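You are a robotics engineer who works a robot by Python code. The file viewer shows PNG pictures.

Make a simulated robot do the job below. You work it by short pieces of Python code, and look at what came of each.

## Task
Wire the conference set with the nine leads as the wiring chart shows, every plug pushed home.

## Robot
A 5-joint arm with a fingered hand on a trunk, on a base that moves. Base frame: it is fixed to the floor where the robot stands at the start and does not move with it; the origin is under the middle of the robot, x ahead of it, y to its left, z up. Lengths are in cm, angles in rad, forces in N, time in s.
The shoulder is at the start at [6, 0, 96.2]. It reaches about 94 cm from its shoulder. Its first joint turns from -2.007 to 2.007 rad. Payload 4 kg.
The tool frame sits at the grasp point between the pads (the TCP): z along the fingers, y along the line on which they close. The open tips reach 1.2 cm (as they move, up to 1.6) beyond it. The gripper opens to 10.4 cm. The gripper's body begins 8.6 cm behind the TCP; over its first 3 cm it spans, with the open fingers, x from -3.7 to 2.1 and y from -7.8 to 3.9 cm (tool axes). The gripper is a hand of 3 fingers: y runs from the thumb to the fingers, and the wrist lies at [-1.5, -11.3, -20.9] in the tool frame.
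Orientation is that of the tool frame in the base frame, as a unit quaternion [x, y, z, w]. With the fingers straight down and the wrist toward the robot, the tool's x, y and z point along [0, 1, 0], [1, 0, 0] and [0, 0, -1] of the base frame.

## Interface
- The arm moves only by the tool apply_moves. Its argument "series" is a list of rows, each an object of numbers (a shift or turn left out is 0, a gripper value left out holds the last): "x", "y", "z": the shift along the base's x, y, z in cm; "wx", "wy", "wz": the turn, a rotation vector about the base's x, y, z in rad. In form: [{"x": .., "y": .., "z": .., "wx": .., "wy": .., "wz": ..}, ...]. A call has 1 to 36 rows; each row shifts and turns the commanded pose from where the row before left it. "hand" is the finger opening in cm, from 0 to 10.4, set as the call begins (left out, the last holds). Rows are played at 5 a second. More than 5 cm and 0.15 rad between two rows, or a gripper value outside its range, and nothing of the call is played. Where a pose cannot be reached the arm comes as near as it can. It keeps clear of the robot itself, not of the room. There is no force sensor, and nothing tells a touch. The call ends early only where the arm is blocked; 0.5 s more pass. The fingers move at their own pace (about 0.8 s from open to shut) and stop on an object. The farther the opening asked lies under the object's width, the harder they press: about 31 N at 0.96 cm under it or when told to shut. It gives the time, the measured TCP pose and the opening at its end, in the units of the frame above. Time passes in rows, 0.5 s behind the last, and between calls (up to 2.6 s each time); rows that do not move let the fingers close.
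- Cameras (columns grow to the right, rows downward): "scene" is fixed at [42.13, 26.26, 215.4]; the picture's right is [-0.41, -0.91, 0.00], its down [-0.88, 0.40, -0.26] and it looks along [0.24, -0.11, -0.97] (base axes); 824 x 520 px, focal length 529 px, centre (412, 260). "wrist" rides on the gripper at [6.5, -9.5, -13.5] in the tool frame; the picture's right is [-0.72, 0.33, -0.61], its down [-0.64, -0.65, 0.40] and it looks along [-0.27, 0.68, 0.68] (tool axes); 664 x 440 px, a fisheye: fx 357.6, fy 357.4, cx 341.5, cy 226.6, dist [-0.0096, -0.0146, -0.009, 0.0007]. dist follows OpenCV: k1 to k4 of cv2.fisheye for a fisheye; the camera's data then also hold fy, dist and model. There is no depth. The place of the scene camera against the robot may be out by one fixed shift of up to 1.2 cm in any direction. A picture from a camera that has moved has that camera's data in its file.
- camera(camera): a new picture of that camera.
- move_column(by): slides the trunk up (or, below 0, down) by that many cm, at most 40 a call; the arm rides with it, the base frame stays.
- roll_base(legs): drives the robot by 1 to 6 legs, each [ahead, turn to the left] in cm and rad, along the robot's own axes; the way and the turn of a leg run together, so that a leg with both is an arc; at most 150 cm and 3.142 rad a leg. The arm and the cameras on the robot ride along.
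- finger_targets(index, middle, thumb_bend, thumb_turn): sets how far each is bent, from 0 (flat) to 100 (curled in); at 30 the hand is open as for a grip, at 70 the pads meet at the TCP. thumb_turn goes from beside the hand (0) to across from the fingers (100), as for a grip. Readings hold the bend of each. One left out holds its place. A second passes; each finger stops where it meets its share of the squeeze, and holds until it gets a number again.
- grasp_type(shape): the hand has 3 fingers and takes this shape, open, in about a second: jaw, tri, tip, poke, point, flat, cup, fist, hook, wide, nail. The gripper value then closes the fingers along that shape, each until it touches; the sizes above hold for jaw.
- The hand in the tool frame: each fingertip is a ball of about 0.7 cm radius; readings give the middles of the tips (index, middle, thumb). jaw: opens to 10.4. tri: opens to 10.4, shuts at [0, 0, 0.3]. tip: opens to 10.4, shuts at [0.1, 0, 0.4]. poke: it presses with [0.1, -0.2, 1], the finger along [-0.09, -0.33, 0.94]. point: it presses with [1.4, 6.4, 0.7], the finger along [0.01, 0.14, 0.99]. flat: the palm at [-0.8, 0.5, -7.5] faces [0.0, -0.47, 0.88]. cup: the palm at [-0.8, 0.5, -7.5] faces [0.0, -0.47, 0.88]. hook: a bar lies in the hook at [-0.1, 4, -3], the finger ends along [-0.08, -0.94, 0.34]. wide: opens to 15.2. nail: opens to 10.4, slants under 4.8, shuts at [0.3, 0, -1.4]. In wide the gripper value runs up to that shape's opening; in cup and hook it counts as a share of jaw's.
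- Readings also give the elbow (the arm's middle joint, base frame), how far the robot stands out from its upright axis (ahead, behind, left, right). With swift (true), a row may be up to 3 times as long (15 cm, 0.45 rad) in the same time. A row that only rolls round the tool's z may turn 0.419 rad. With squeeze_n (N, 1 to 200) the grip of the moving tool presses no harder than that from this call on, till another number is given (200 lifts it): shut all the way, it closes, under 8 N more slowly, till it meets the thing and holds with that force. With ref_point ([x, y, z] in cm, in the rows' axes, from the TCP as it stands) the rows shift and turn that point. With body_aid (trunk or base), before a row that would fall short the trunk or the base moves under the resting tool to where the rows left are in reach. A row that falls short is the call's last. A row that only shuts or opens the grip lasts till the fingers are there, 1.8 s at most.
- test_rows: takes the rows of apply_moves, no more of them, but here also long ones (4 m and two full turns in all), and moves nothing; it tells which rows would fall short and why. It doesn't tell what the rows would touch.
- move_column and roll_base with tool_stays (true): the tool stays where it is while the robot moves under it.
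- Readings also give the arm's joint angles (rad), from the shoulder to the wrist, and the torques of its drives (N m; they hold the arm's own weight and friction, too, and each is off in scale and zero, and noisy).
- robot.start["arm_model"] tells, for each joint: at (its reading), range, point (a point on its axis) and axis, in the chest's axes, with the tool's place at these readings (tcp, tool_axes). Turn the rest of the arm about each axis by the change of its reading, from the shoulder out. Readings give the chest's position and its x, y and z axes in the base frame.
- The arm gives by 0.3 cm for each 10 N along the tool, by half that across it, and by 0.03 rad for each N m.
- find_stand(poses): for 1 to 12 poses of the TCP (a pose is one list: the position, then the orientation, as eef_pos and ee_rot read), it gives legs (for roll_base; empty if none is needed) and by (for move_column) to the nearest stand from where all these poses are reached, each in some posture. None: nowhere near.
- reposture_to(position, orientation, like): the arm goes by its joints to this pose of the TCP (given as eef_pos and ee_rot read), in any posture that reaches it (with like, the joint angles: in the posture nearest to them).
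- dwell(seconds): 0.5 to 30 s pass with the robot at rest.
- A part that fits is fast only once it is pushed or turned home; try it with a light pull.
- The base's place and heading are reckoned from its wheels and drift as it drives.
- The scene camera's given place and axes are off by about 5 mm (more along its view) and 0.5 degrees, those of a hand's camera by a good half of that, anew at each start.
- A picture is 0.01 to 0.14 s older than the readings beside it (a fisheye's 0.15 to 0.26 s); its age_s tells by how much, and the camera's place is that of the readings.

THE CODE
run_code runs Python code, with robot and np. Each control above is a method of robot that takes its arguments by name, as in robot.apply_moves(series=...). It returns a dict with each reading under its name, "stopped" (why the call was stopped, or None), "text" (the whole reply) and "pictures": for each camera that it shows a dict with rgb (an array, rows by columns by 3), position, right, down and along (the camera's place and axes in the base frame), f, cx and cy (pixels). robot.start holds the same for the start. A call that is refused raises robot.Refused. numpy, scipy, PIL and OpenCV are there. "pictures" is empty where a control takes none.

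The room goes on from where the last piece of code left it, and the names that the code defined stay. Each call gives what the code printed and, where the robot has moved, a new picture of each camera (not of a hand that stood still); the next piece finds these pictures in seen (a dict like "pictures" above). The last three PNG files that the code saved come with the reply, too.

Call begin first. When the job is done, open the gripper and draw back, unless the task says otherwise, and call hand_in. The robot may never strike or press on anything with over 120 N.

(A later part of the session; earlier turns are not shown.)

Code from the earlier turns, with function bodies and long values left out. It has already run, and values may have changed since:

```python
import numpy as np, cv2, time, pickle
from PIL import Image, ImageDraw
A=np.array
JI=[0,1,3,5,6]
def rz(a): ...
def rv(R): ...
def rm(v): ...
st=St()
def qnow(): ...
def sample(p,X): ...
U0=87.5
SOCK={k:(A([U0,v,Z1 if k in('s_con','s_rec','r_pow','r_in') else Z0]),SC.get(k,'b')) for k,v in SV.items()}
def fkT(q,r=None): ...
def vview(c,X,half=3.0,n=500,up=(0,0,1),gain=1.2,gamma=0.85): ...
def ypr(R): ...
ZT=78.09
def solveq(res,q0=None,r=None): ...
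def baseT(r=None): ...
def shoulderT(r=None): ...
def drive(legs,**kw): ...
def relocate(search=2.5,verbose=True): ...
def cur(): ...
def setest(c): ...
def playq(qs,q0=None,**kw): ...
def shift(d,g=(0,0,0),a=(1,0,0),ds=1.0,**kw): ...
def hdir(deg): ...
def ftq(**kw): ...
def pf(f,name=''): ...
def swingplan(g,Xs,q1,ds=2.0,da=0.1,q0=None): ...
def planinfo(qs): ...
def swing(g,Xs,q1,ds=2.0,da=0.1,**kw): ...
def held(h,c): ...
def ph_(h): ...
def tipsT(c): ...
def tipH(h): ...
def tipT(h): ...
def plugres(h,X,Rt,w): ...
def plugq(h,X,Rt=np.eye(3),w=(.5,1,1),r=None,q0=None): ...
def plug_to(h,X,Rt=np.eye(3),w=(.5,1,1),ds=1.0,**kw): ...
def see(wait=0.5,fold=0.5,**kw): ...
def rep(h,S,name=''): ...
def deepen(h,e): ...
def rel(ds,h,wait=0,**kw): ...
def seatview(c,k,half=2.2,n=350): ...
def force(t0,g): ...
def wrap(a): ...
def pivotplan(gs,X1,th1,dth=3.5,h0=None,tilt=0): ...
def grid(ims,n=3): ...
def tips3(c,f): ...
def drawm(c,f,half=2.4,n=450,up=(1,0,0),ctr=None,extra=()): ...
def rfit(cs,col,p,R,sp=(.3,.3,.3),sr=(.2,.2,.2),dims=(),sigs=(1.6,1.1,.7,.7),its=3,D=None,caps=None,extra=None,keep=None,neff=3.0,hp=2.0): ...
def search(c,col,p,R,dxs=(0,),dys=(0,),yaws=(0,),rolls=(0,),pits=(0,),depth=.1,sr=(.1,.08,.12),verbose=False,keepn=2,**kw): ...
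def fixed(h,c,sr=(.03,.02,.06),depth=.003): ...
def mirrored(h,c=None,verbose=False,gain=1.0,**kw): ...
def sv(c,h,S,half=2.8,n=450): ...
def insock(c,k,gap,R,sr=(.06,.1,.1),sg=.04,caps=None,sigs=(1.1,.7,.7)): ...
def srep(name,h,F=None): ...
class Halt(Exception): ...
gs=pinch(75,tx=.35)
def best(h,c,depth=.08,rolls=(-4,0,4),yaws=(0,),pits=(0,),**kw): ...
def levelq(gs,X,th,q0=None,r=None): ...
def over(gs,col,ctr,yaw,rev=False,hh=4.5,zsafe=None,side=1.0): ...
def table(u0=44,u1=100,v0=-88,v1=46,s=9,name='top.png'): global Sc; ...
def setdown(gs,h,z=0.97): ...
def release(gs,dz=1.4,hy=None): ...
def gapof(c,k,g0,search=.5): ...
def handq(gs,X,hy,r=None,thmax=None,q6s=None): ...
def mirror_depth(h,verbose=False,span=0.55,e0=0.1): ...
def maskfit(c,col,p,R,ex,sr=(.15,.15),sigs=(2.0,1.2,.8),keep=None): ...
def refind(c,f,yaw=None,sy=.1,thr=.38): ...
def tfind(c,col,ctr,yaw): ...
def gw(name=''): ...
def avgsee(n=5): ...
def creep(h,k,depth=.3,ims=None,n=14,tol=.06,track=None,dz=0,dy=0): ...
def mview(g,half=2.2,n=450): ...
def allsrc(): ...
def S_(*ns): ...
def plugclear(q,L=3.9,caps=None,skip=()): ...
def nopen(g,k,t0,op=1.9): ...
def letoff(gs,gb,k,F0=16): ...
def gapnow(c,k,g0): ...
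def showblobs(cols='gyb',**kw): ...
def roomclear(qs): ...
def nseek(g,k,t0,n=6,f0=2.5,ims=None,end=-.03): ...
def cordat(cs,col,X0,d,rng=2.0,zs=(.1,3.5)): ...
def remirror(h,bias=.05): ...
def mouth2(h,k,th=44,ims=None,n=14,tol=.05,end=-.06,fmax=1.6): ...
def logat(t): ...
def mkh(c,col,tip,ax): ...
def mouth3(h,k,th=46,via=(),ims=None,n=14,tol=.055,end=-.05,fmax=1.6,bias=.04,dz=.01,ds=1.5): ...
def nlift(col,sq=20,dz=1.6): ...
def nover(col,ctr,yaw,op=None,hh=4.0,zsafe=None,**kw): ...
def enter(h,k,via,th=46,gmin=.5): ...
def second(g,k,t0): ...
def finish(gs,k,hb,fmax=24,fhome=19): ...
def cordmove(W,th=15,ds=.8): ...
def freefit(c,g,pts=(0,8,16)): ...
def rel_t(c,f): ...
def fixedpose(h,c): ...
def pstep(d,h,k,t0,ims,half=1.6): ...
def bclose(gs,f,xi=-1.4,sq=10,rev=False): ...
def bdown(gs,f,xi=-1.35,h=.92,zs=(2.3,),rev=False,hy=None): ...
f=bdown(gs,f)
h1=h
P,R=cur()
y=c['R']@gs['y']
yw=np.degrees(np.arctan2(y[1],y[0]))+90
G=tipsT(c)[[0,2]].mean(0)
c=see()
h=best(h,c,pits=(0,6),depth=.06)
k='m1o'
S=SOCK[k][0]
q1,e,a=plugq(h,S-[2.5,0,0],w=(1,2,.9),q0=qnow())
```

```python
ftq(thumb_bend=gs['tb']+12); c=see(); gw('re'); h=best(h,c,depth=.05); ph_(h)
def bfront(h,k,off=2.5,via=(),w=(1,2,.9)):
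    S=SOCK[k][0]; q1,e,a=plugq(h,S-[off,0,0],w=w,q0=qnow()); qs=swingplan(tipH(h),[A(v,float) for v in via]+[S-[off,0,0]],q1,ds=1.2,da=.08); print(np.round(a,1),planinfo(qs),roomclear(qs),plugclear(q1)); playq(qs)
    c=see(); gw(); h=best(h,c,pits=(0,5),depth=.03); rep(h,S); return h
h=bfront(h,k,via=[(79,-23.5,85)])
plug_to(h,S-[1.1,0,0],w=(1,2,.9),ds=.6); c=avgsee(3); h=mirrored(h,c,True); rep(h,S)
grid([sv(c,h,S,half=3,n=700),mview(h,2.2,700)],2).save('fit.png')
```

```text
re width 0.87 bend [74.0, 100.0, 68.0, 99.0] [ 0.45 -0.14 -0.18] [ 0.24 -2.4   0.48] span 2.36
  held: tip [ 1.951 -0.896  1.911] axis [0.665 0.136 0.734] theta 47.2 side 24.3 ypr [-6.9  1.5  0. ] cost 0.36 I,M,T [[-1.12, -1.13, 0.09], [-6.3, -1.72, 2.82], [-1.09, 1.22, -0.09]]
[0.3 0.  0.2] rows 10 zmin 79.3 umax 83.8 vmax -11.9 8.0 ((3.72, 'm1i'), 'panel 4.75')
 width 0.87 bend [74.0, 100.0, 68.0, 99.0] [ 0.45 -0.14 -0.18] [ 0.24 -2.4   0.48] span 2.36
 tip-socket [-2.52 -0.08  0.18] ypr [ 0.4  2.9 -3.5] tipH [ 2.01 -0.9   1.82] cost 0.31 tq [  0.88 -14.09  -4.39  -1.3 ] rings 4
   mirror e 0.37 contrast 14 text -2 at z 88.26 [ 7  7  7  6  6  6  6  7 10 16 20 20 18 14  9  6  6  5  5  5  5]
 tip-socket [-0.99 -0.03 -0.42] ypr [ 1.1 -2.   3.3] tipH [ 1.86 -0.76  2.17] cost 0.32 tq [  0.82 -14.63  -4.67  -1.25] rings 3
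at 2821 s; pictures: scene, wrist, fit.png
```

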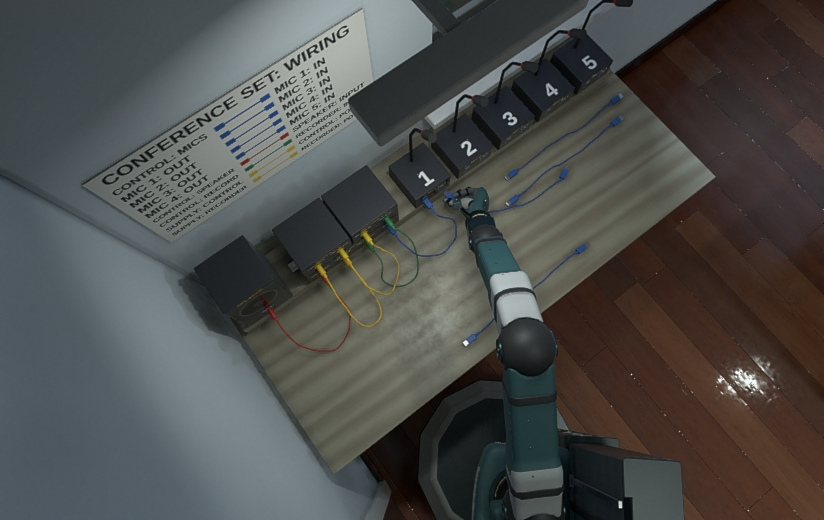

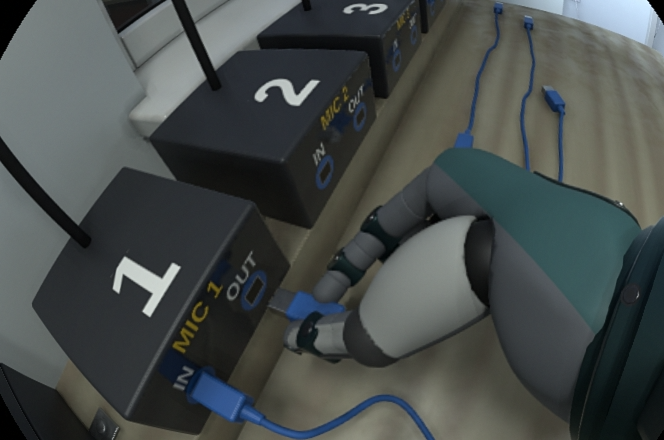

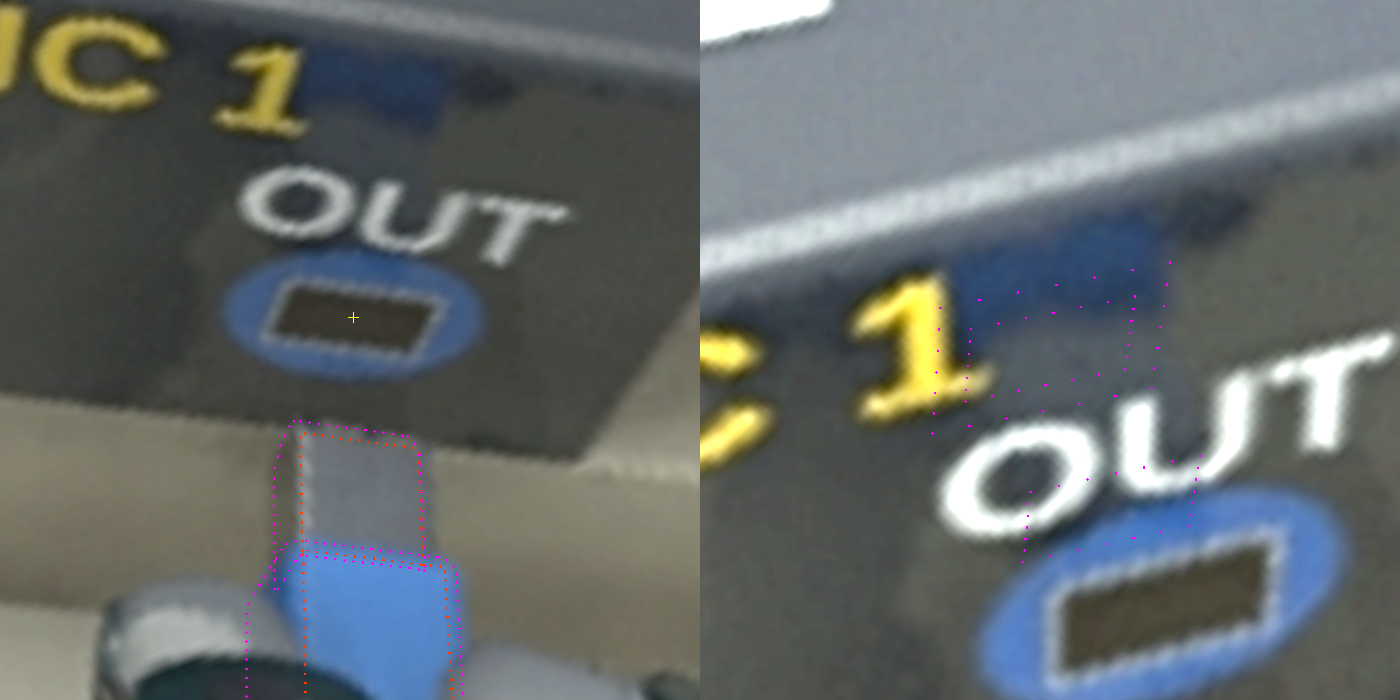

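```python
def bfix(h,c): 
    g=fixed(h,c,sr=(.015,.012,.04)); g['tx']=h.get('tx',0); return g
d=S-tipT(h); rel([[d[0]-.85,d[1],d[2]]],h); c=avgsee(3); h=mirrored(h,c,True,sr=(.015,.012,.04)); rep(h,S)
d=S-tipT(h); rel([[d[0]-.5,d[1],d[2]]],h); c=avgsee(2); h=bfix(h,c); rep(h,S); print(mirror_depth(h,True,span=.3,e0=0))
grid([sv(c,h,S,half=2.2,n=700),mview(h,2.2,700)],2).save('fit.png')
```

```text
mirror e 0.03 contrast 11 text -3 at z 88.47 [ 6  6  6  6  5  6  7 11 16 16 12  8  5  5  5  5  5  5  4  4  4]
 tip-socket [-0.76  0.01  0.04] ypr [2.2 1.4 3.6] tipH [ 1.98 -0.81  2.19] cost 0.34 tq [  0.75 -14.52  -4.82  -1.23] rings 4
 tip-socket [-0.53  0.03  0.06] ypr [2.2 2.4 3.8] tipH [ 1.99 -0.81  2.17] cost 0.38 tq [  0.82 -14.57  -4.74  -1.23] rings 3
   mirror e -0.04 contrast 15 text -4 at z 88.29 [ 7  6  5  6  7 11 17 20 20 16 12  7  6  5  5  5  5  5  5  5  5]
(np.float64(-0.03848233634254654), np.float64(14.775330428936737))
at 2823 s; pictures: scene, wrist, fit.png
```

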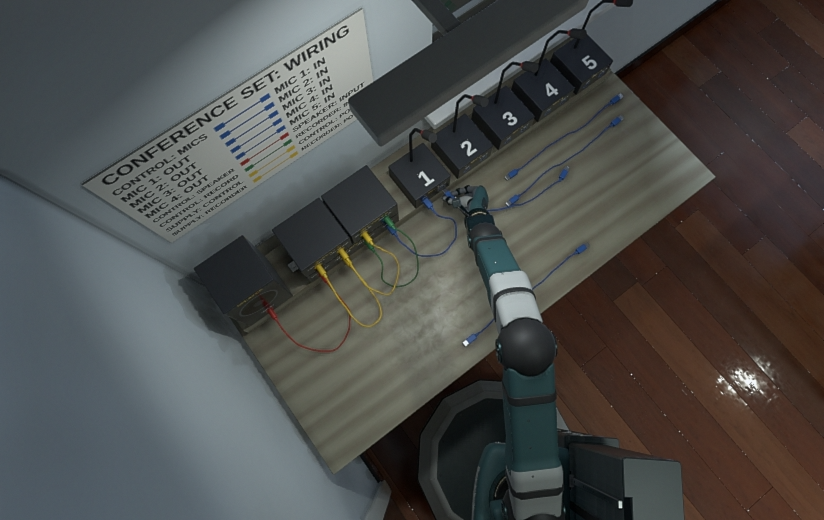

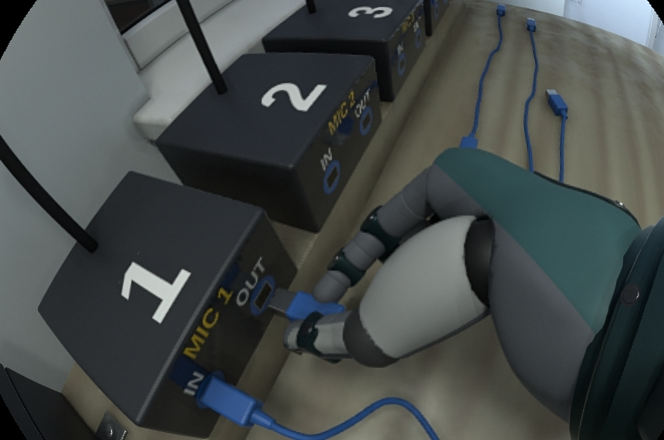

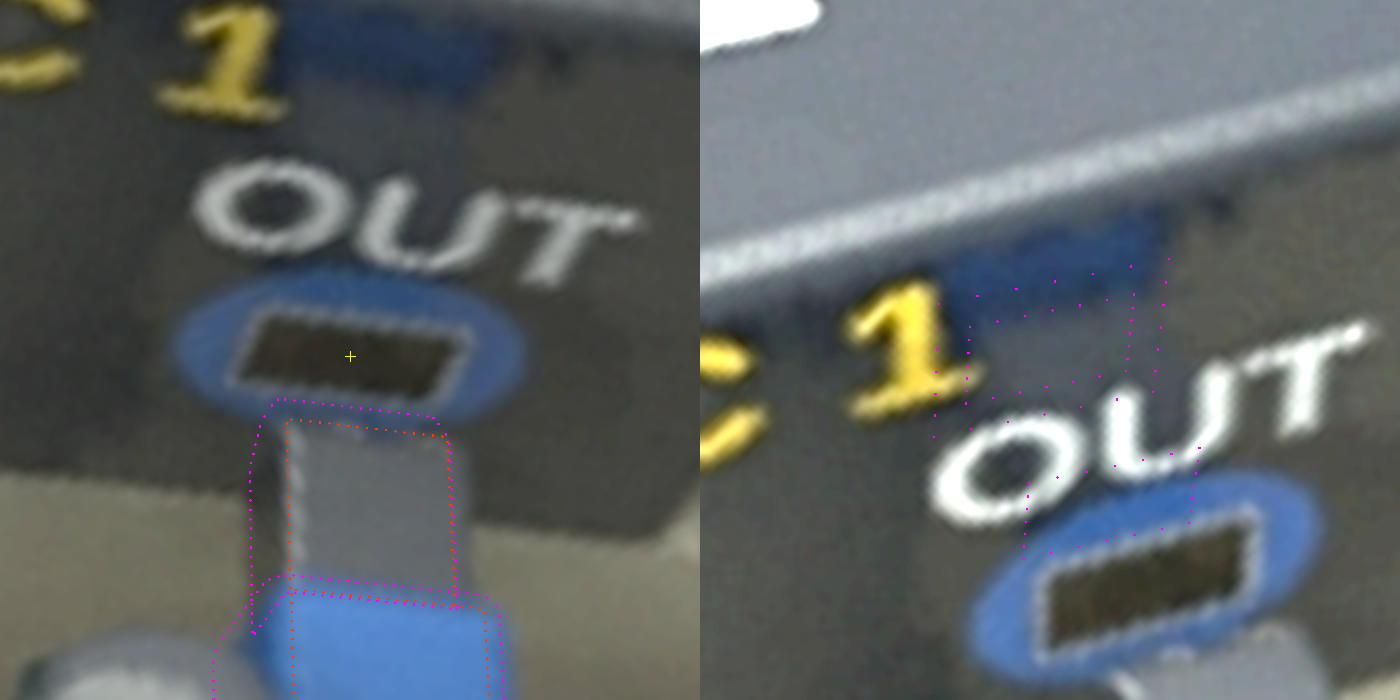

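```python
ims=[]
h0,g,t0,ok=creep(h,k,depth=.3,ims=ims,track=bfix,dy=.05); print(ok); rep(g,S); grid(ims[-8:],4).save('push.png')
```

```text
tip-S [-0.22  0.01 -0.01] shift in hand [-0.02 -0.01 -0.  ] width 0.87 F [ 0.  0. -0.] cost 0.36
  tip-S [0.03 0.02 0.02] shift in hand [ 0.02 -0.01  0.04] width 0.87 F [-0.3  0.3  0.3] cost 0.37
  tip-S [ 0.11 -0.03 -0.04] shift in hand [-0.04  0.02 -0.03] width 0.87 F [-0.3  0.   0.2] cost 0.35
  tip-S [0.2  0.02 0.1 ] shift in hand [-0.01 -0.03  0.01] width 0.87 F [ 0.7  0.2 -0. ] cost 0.34
  tip-S [ 0.26 -0.02  0.04] shift in hand [-0.02 -0.04  0.01] width 0.87 F [ 2.5  0.2 -0.4] cost 0.35
  tip-S [0.29 0.01 0.08] shift in hand [-0.07 -0.02 -0.01] width 0.88 F [ 4.8  0.9 -0.7] cost 0.37
  resistance
False
 tip-socket [0.29 0.06 0.08] ypr [1.9 5.  3.5] tipH [ 1.97 -0.79  2.09] cost 0.37 tq [ -1.33 -14.93  -5.9   -1.73] rings 4
at 2830 s; pictures: scene, wrist, push.png
```

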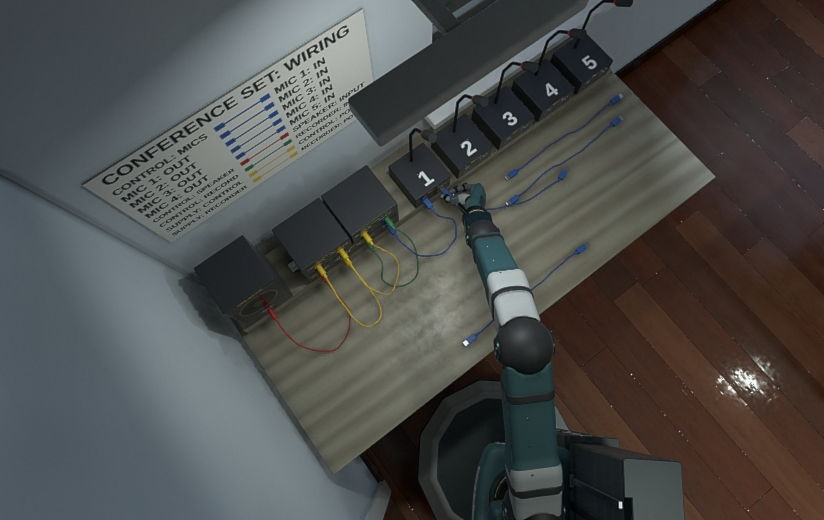

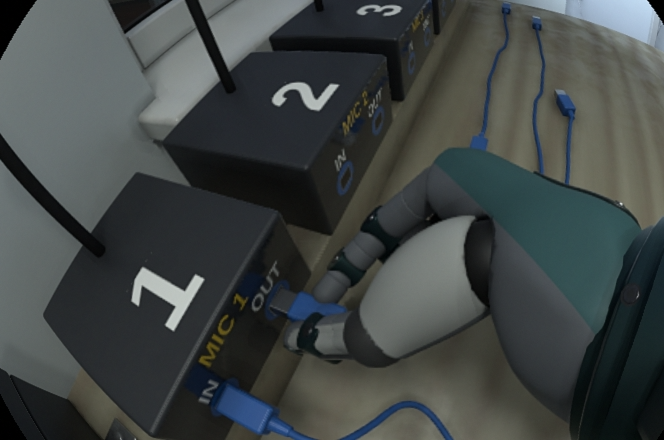

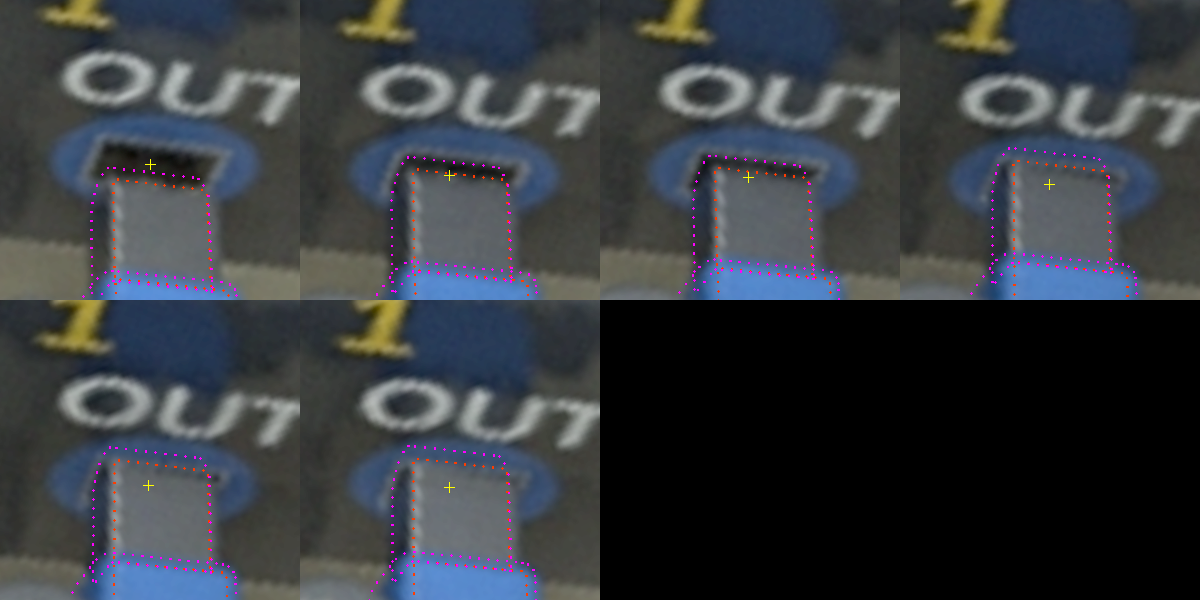

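```python
rel([[.75,0,0]],h0); c=see(); F=force(t0,tipH(h0)); gw(); gap=gapof(c,k,.5,.5); print('gap %.2f'%gap,np.round(F,1))
hi=insock(c,k,gap,np.eye(3),sr=(.05,.08,.08)); srep('in',hi)
grid([sv(c,hi,S,half=3,n=600),seatview(c,k,2.8,600)],2).save('push.png')
```

```text
width 0.85 bend [74.0, 100.0, 68.0, 100.0] [ 0.35 -0.15 -0.32] [ 0.14 -2.39  0.56] span 2.42
gap 1.05 [ 3.3  0.8 -0.3]
in gap 1.06 ypr [ 0.1  0.5 -0.6] cost 0.28 I,T [[-0.66, -1.07, 0.23], [-0.47, 1.33, 0.1]]
at 2831 s; pictures: scene, wrist, push.png
```

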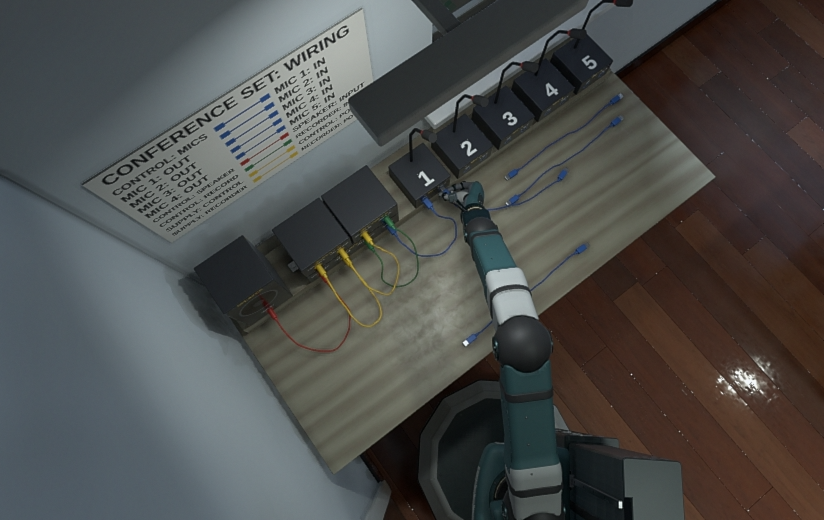

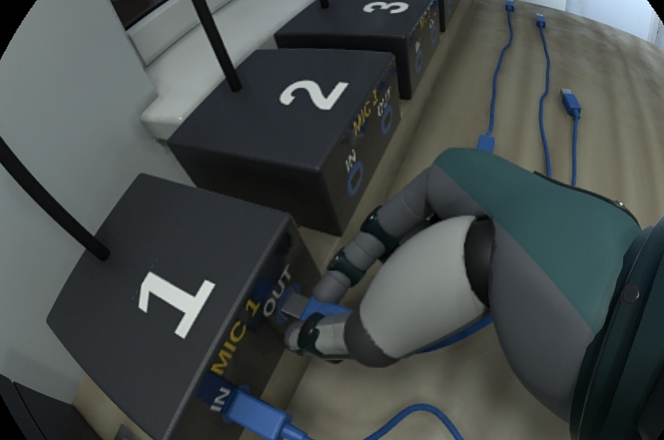

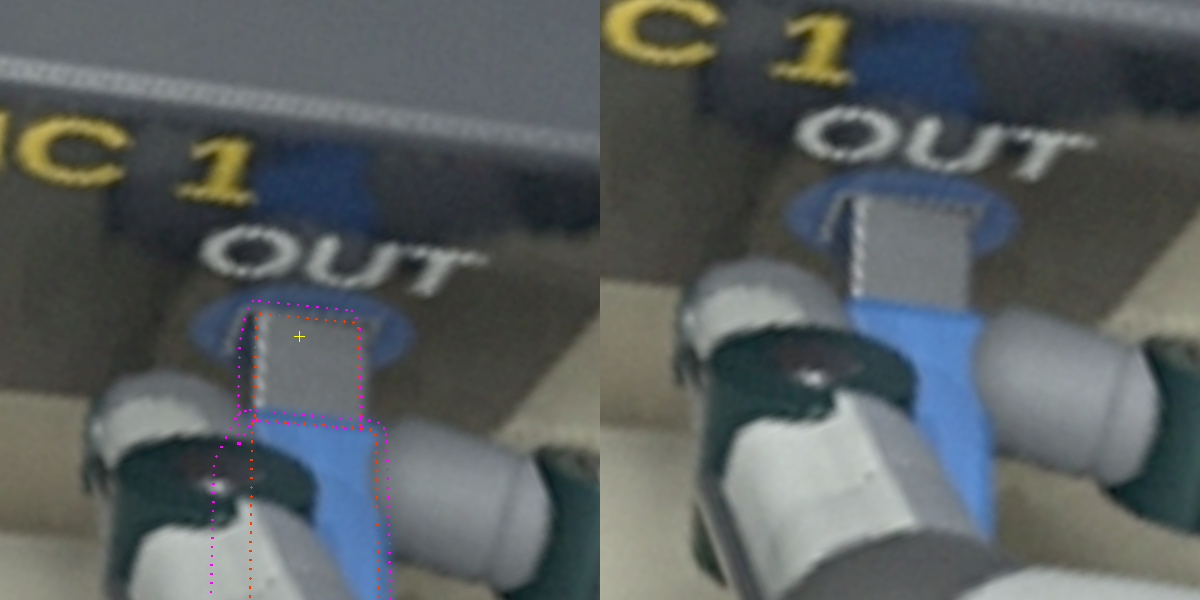

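```python
c=avgsee(4); hi=insock(c,k,1.05,np.eye(3),sr=(.05,.08,.08),sg=.1); srep('in',hi); print(np.round(tipT(hi)-S,2)); print(mirror_depth(hi,True,span=.4,e0=0))
print(np.round(force(t0,tipH(h0)),1))
I,pr=vview(c,S+A([0,0,.3]),1.6,800,(1,0,0),1.8,.75)
grid([I,mview(hi,2.2,800)],2).save('push.png')
top_=sample(c,np.stack(np.broadcast_arrays(U0,S[1]+np.arange(2,-2,-.005)[None,:],S[2]+np.arange(3.5,-1.5,-.005)[:,None]),-1)); Image.fromarray(np.clip(top_*1.8,0,255).astype(np.uint8)).save('a.png')
```

```text
in gap 1.14 ypr [-0.8 -1.4 -0.4] cost 0.27 I,T [[-0.57, -1.12, 0.07], [-0.41, 1.29, -0.07]] 
[0.13 0.03 0.11]
   mirror e 0.15 contrast 20 text 4 at z 87.65 [ 5  5  7 10 16 20 23 25 26 25 22 16 10  6  4  3  3  3  3  3  3]
(np.float64(0.1490551864716696), np.float64(19.562517407440584))
[ 3.2  0.8 -0.1]
at 2831 s; pictures: scene, wrist, push.png, a.png
```

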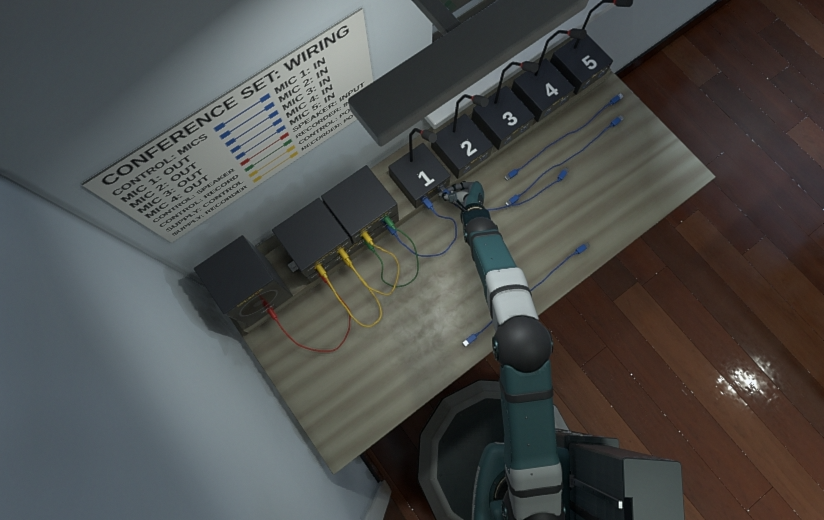

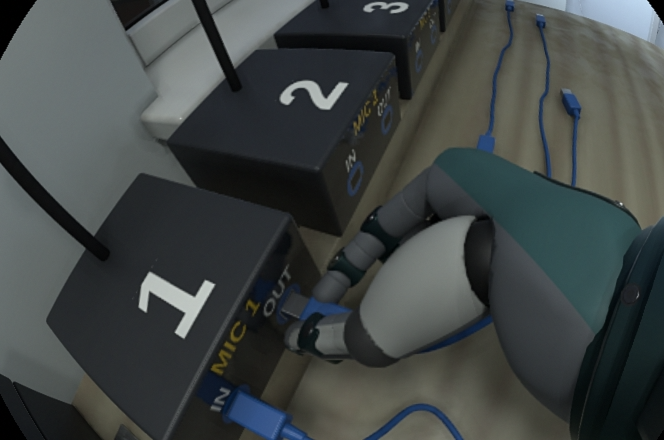

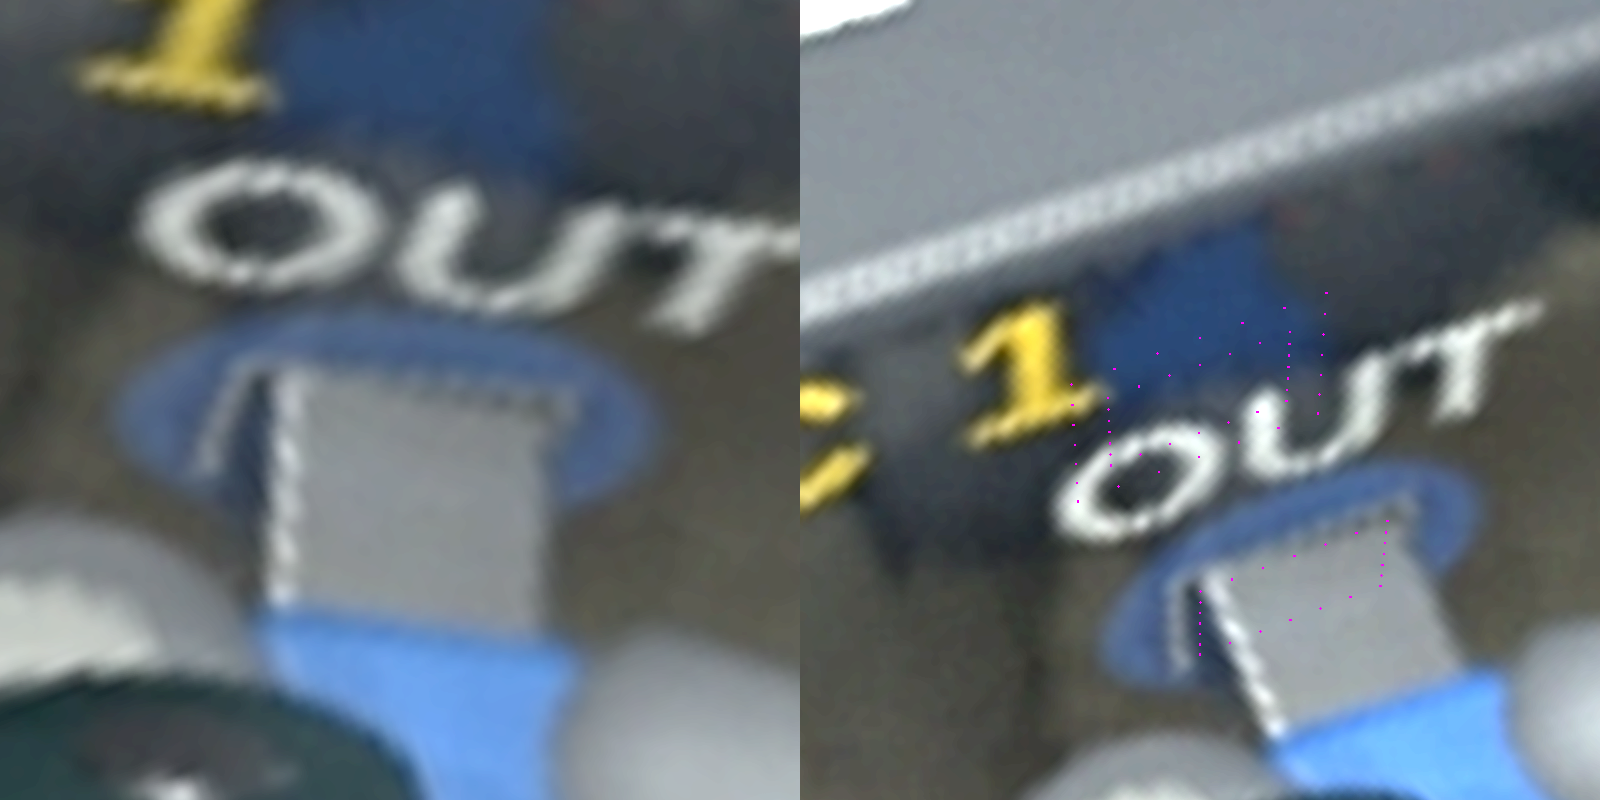

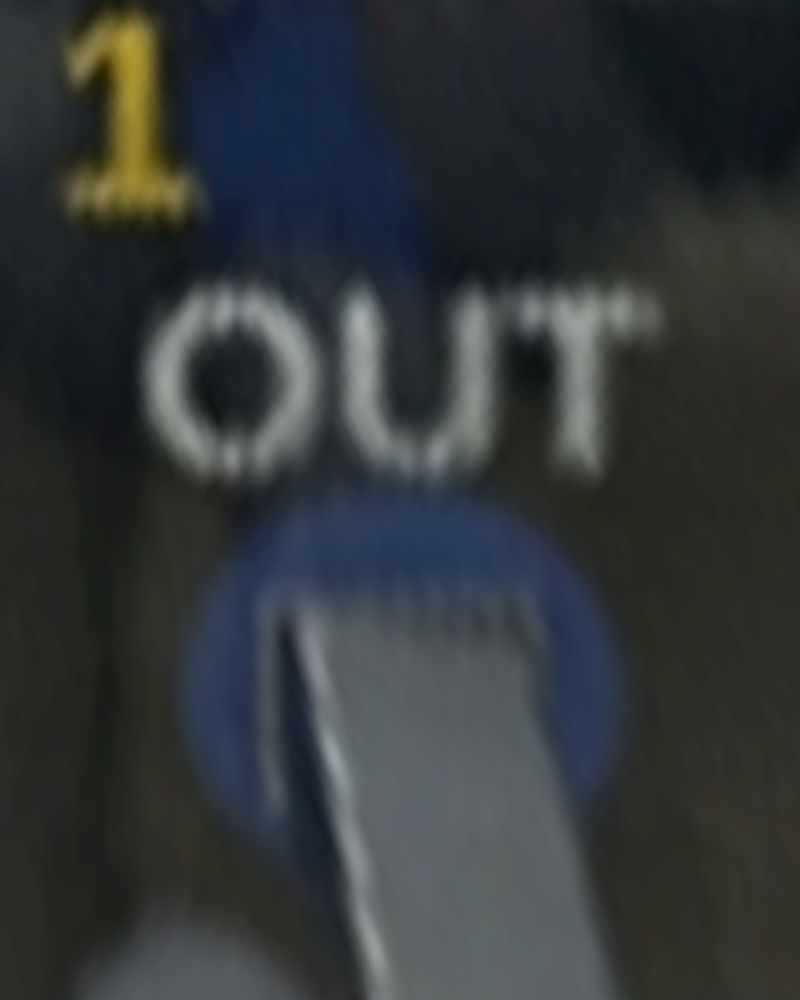

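```python
hi=deepen(hi,.15); hi['tx']=gs['tx']; ims=[]
def bstate(name=''):
    c=see(); F=force(t0,tipH(hi)); gp=gapof(c,k,st.gap,.5); st.gap=gp; T=tipsT(c)[[0,2]]-S
    print(name,'gap %.2f'%gp,'F',np.round(F,1),'fingers on body %.2f'%(T[:,0].mean()+gp),'w',st.r['grip_width']); ims.append(seatview(c,k,2.2,300)); return c,F,gp
st.gap=1.05
for d in ([0,-.1,0],[0,.2,0],[0,-.1,.1],[0,0,-.2],[0,0,.1]):
    rel([d],hi); c,F,gp=bstate(str(d))
    if gp<.85: break
grid(ims,5).save('push.png')
```

```text
[0, -0.1, 0] gap 1.08 F [ 4.3  0.  -0.1] fingers on body -0.55 w 0.85
[0, 0.2, 0] gap 1.08 F [4.  2.5 0.6] fingers on body -0.56 w 0.85
[0, -0.1, 0.1] gap 1.04 F [4.7 2.1 0.8] fingers on body -0.56 w 0.85
[0, 0, -0.2] gap 1.09 F [ 4.   2.2 -0.5] fingers on body -0.51 w 0.85
[0, 0, 0.1] gap 1.08 F [ 3.3  0.7 -0.1] fingers on body -0.52 w 0.85
at 2836 s; pictures: scene, wrist, push.png
```

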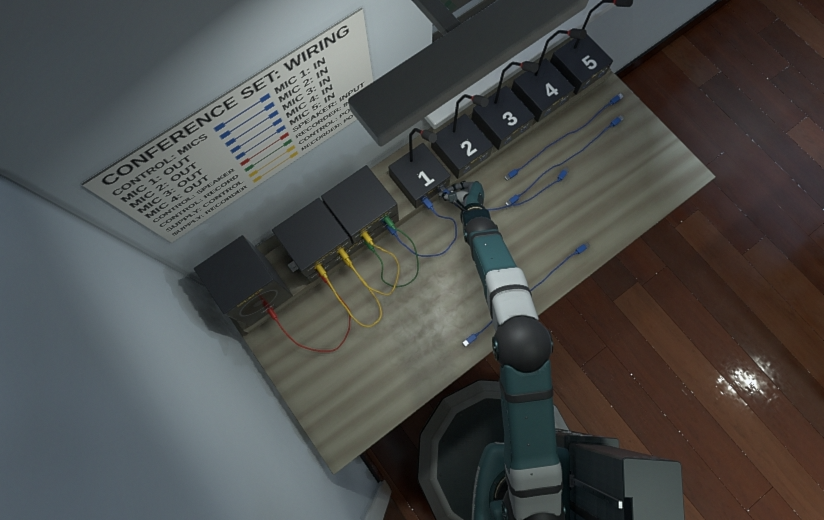

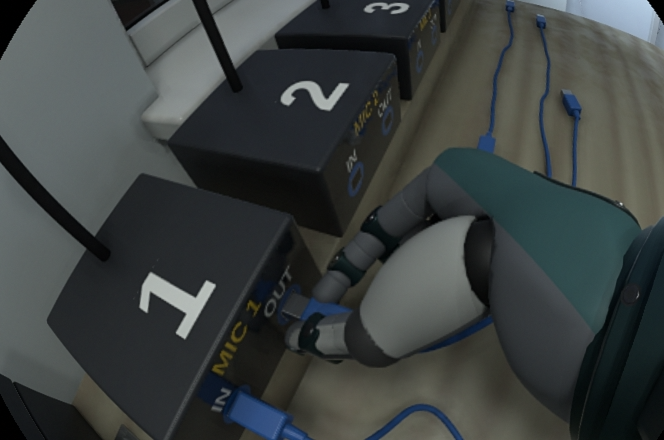

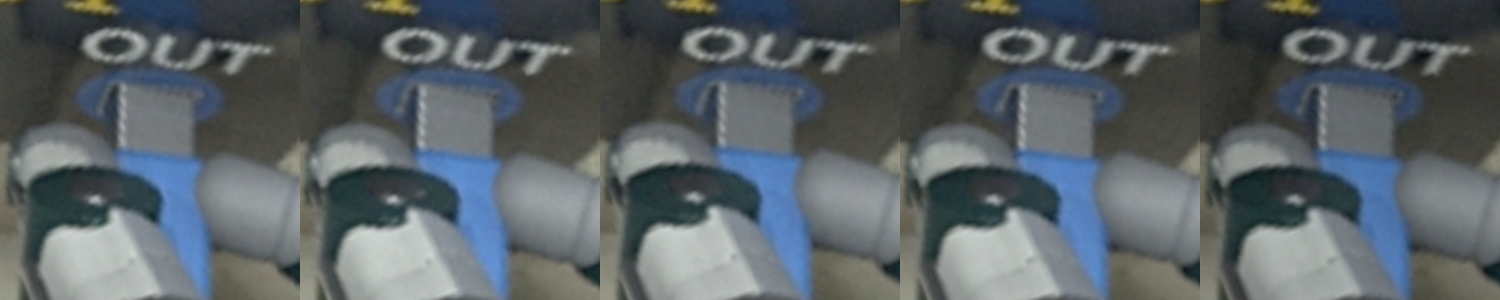

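```python
ims=[]
for d in ([0,-.12,0],[0,-.1,0],[0,.12,0]):
    rel([d],hi); c,F,gp=bstate(str(d))
    if gp<.85: break
def brot(h,Rd,w=(2,2,.7),d=(0,0,0)):
    """turn the held plug about its tip by about Rd (table axes)"""
    q=qnow(); P,R=fkT(q); X=P+R@tipH(h)+A(d,float); res=plugres(h,X,Rd@R@h['Rh'],w); q1,e=solveq(lambda q,P,Q:res(P,Q),q); print('   turn',np.round(np.degrees(rv(fkT(q1)[1]@R.T)),1)); playq(swingplan(tipH(h),[X],q1,ds=1,da=.04,q0=q))
if gp>.85:
    q00=qnow()
    for a in (-4,8,-4):
        brot(hi,rm([np.radians(a),0,0])); c,F,gp=bstate('roll %d'%a)
        if gp<.85: break
grid(ims,6).save('push.png')
```

```text
[0, -0.12, 0] gap 1.07 F [ 4.6 -0.4 -0.1] fingers on body -0.51 w 0.85
[0, -0.1, 0] gap 1.08 F [ 3.7 -1.2 -0.7] fingers on body -0.48 w 0.86
[0, 0.12, 0] gap 1.04 F [ 3.1 -0.3 -0. ] fingers on body -0.53 w 0.86
   turn [-3.7 -0.1  2.8]
roll -4 gap 1.04 F [ 4.4 -0.4 -0.8] fingers on body -0.52 w 0.85
   turn [ 7.3  0.3 -5.7]
roll 8 gap 1.09 F [ 3.5  0.6 -0.5] fingers on body -0.50 w 0.88
   turn [-3.7 -0.2  2.9]
roll -4 gap 1.08 F [ 4.2 -0.1 -0.2] fingers on body -0.51 w 0.83
at 2843 s; pictures: scene, wrist, push.png
```

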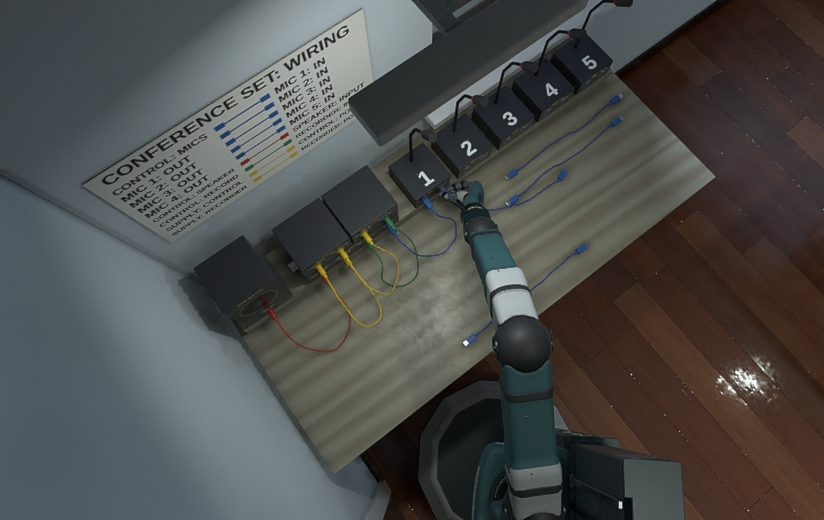

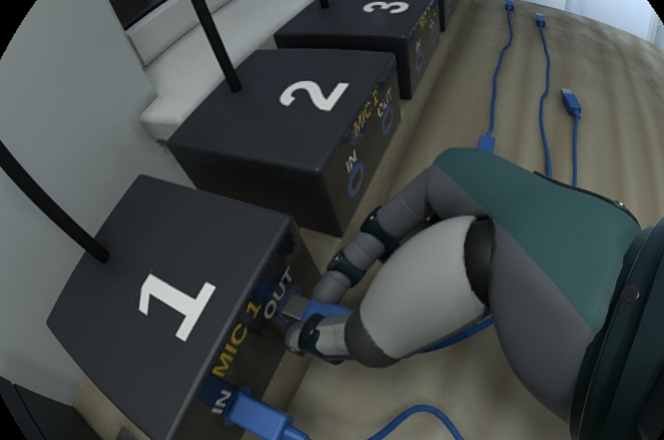

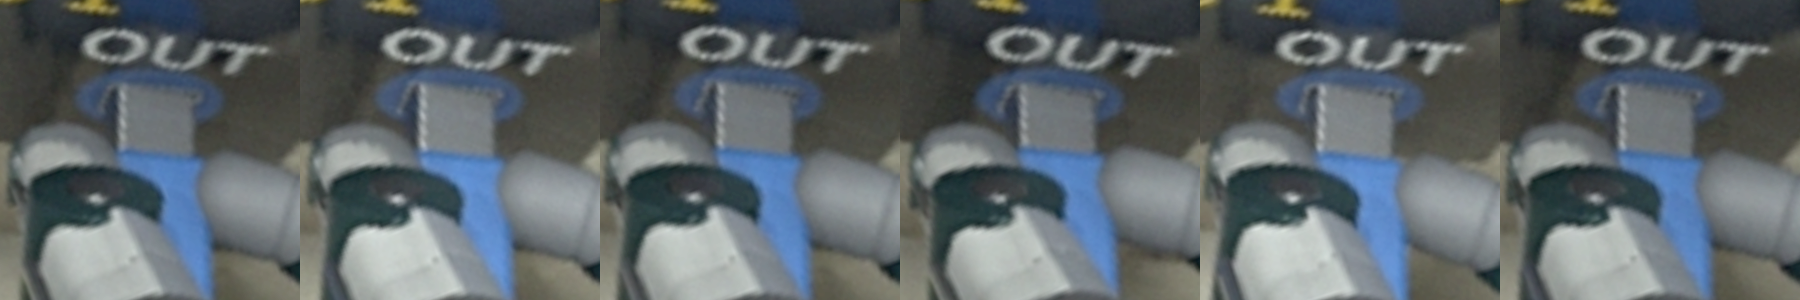

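```python
rel([[-.3,0,0],[-.5,0,0],[-1,-.3,0]],hi); c=see(); gw()
P,R=cur(); G=P+R@gs['g']
playq(pivotplan(gs,A([80.5,-25,ZT+5]),49)); playq(pivotplan(gs,A([80,-26,ZT+1.7]),49)); c=see(); gw()
print(setdown(gs,None,1.0)); G=c['P']+c['R']@gs['g']; release(gs); c=see(); f=tfind(c,'b',G-[.7,0,0],-4); pf(f); drawm(c,f).save('fit.png')
table(55,92,-56,-8,s=18)
```

```text
width 0.82 bend [74.0, 100.0, 68.0, 99.0] [ 0.36 -0.18 -0.22] [ 0.35 -2.42  0.5 ] span 2.35
 width 0.82 bend [74.0, 100.0, 68.0, 99.0] [ 0.36 -0.18 -0.22] [ 0.35 -2.42  0.5 ] span 2.35
[ 0.304  0.602 -2.287]
 front [ 81.695 -25.082  78.695] ypr [0.5 0.  0. ] n 1010 cost 0.50 sd [0.006 0.013 0.002] [0.2 0.2 0.5]
at 2855 s; pictures: scene, wrist, fit.png, top.png
```

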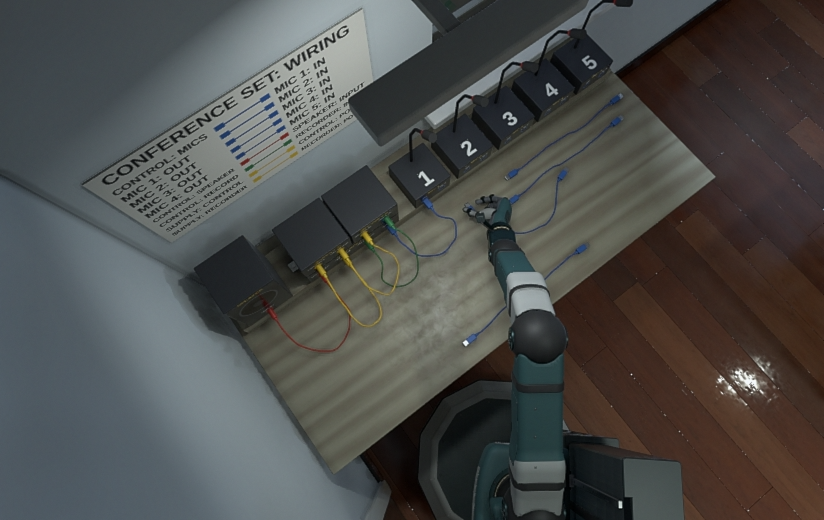

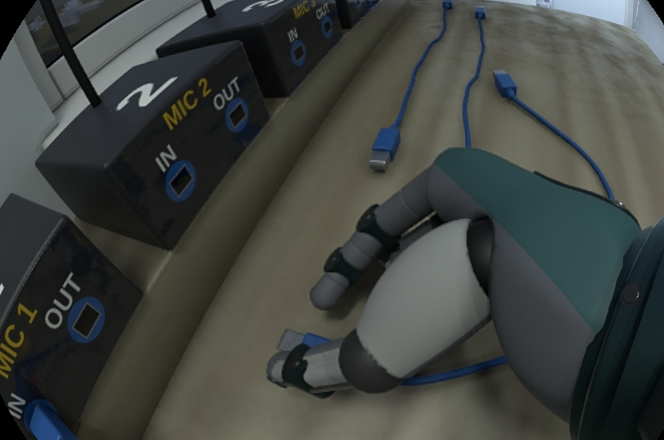

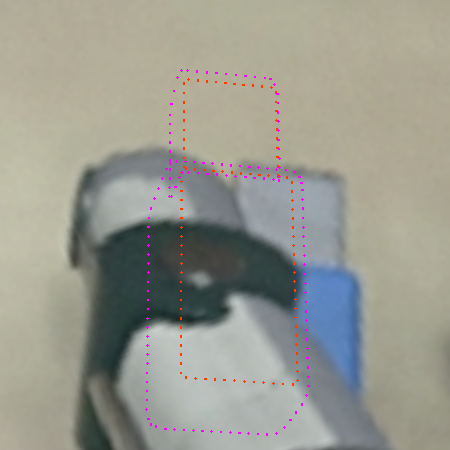

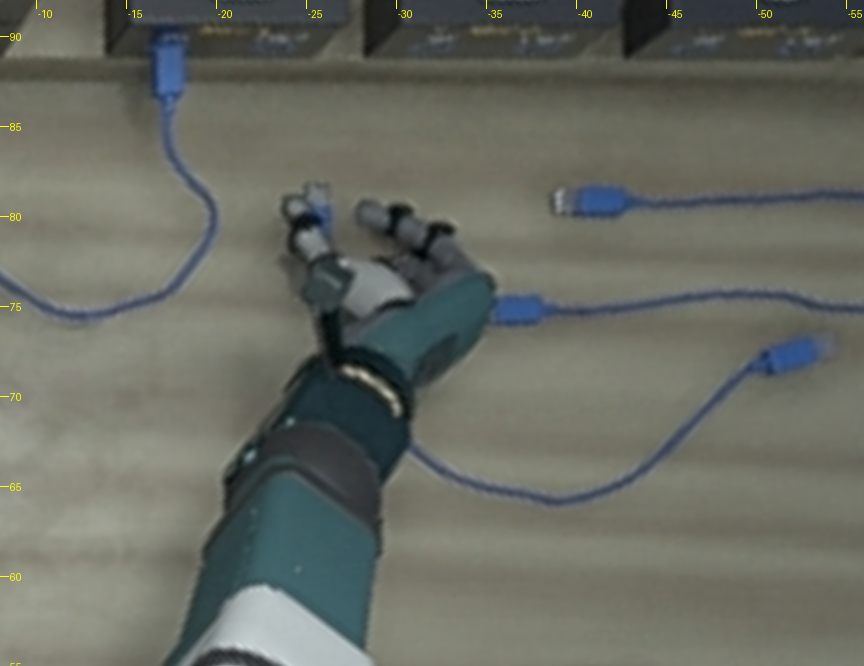

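```python
S_('maskfit','_refind0')
def btable(c,p,yaw,sigs=(5.,3.,1.5),sy=.15):
    p=A(p,float).copy(); p[2]=ZT+.605; ex=lambda p_,R_:[(p_[2]-ZT-.605)/.003,R_[2,0]/.003,R_[2,1]/.003]
    g=maskfit(c,'b',p,rz(np.radians(yaw)),ex,sr=(.1,sy),sigs=sigs); R=rz(np.radians(ypr(g['R'])[0]))
    g2=rfit([c],'b',g['p'],R,sp=(.15,.15,.002),sr=(.004,.004,.08),sigs=(1.,.7))
    if np.linalg.norm(g2['p']-g['p'])<.25: g=g2
    else: print('   silhouette only',np.round(g2['p']-g['p'],2)); g['R']=R; g['med']=min(g['med']/5,1.)
    held(g,c); g['yaw']=ypr(g['R'])[0]; g['ctr']=g['p']-g['R'][:,0]*1.3; return g
shift([-1.5,1.6,.3],g=gs['g'],a=gs['y']); c=see(); f=btable(c,[80.6,-25.8,0],0); pf(f); drawm(c,f).save('fit.png')
```

```text
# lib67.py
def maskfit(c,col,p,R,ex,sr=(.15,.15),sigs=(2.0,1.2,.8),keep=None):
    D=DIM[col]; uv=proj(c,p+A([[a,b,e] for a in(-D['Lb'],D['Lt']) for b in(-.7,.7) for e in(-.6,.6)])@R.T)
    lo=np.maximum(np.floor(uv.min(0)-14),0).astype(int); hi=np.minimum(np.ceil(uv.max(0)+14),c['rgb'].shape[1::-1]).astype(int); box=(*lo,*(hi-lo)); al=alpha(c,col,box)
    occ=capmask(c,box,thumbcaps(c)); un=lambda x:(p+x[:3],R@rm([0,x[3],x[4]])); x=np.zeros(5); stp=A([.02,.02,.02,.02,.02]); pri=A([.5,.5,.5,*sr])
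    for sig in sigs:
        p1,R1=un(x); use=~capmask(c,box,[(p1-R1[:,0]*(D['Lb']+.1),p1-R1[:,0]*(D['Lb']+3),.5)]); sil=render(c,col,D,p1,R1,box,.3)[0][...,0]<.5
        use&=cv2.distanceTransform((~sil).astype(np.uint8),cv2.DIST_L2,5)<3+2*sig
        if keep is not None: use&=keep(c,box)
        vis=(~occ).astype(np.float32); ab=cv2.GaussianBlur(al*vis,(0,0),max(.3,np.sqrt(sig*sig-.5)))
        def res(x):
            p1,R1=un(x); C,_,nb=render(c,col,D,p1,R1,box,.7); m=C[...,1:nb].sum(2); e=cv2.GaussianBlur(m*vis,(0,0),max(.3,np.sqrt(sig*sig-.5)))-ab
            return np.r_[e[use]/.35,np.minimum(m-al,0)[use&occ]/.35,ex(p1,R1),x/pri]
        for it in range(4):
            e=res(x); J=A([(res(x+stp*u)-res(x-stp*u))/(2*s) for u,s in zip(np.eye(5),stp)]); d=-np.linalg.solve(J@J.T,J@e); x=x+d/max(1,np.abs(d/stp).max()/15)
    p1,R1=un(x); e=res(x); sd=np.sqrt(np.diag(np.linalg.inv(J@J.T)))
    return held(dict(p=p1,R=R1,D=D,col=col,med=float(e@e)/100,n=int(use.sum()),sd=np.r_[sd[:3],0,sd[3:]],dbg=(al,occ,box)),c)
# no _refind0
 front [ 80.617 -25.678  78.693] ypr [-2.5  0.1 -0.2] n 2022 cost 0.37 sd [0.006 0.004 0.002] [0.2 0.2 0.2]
at 2856 s; pictures: scene, wrist, fit.png
```

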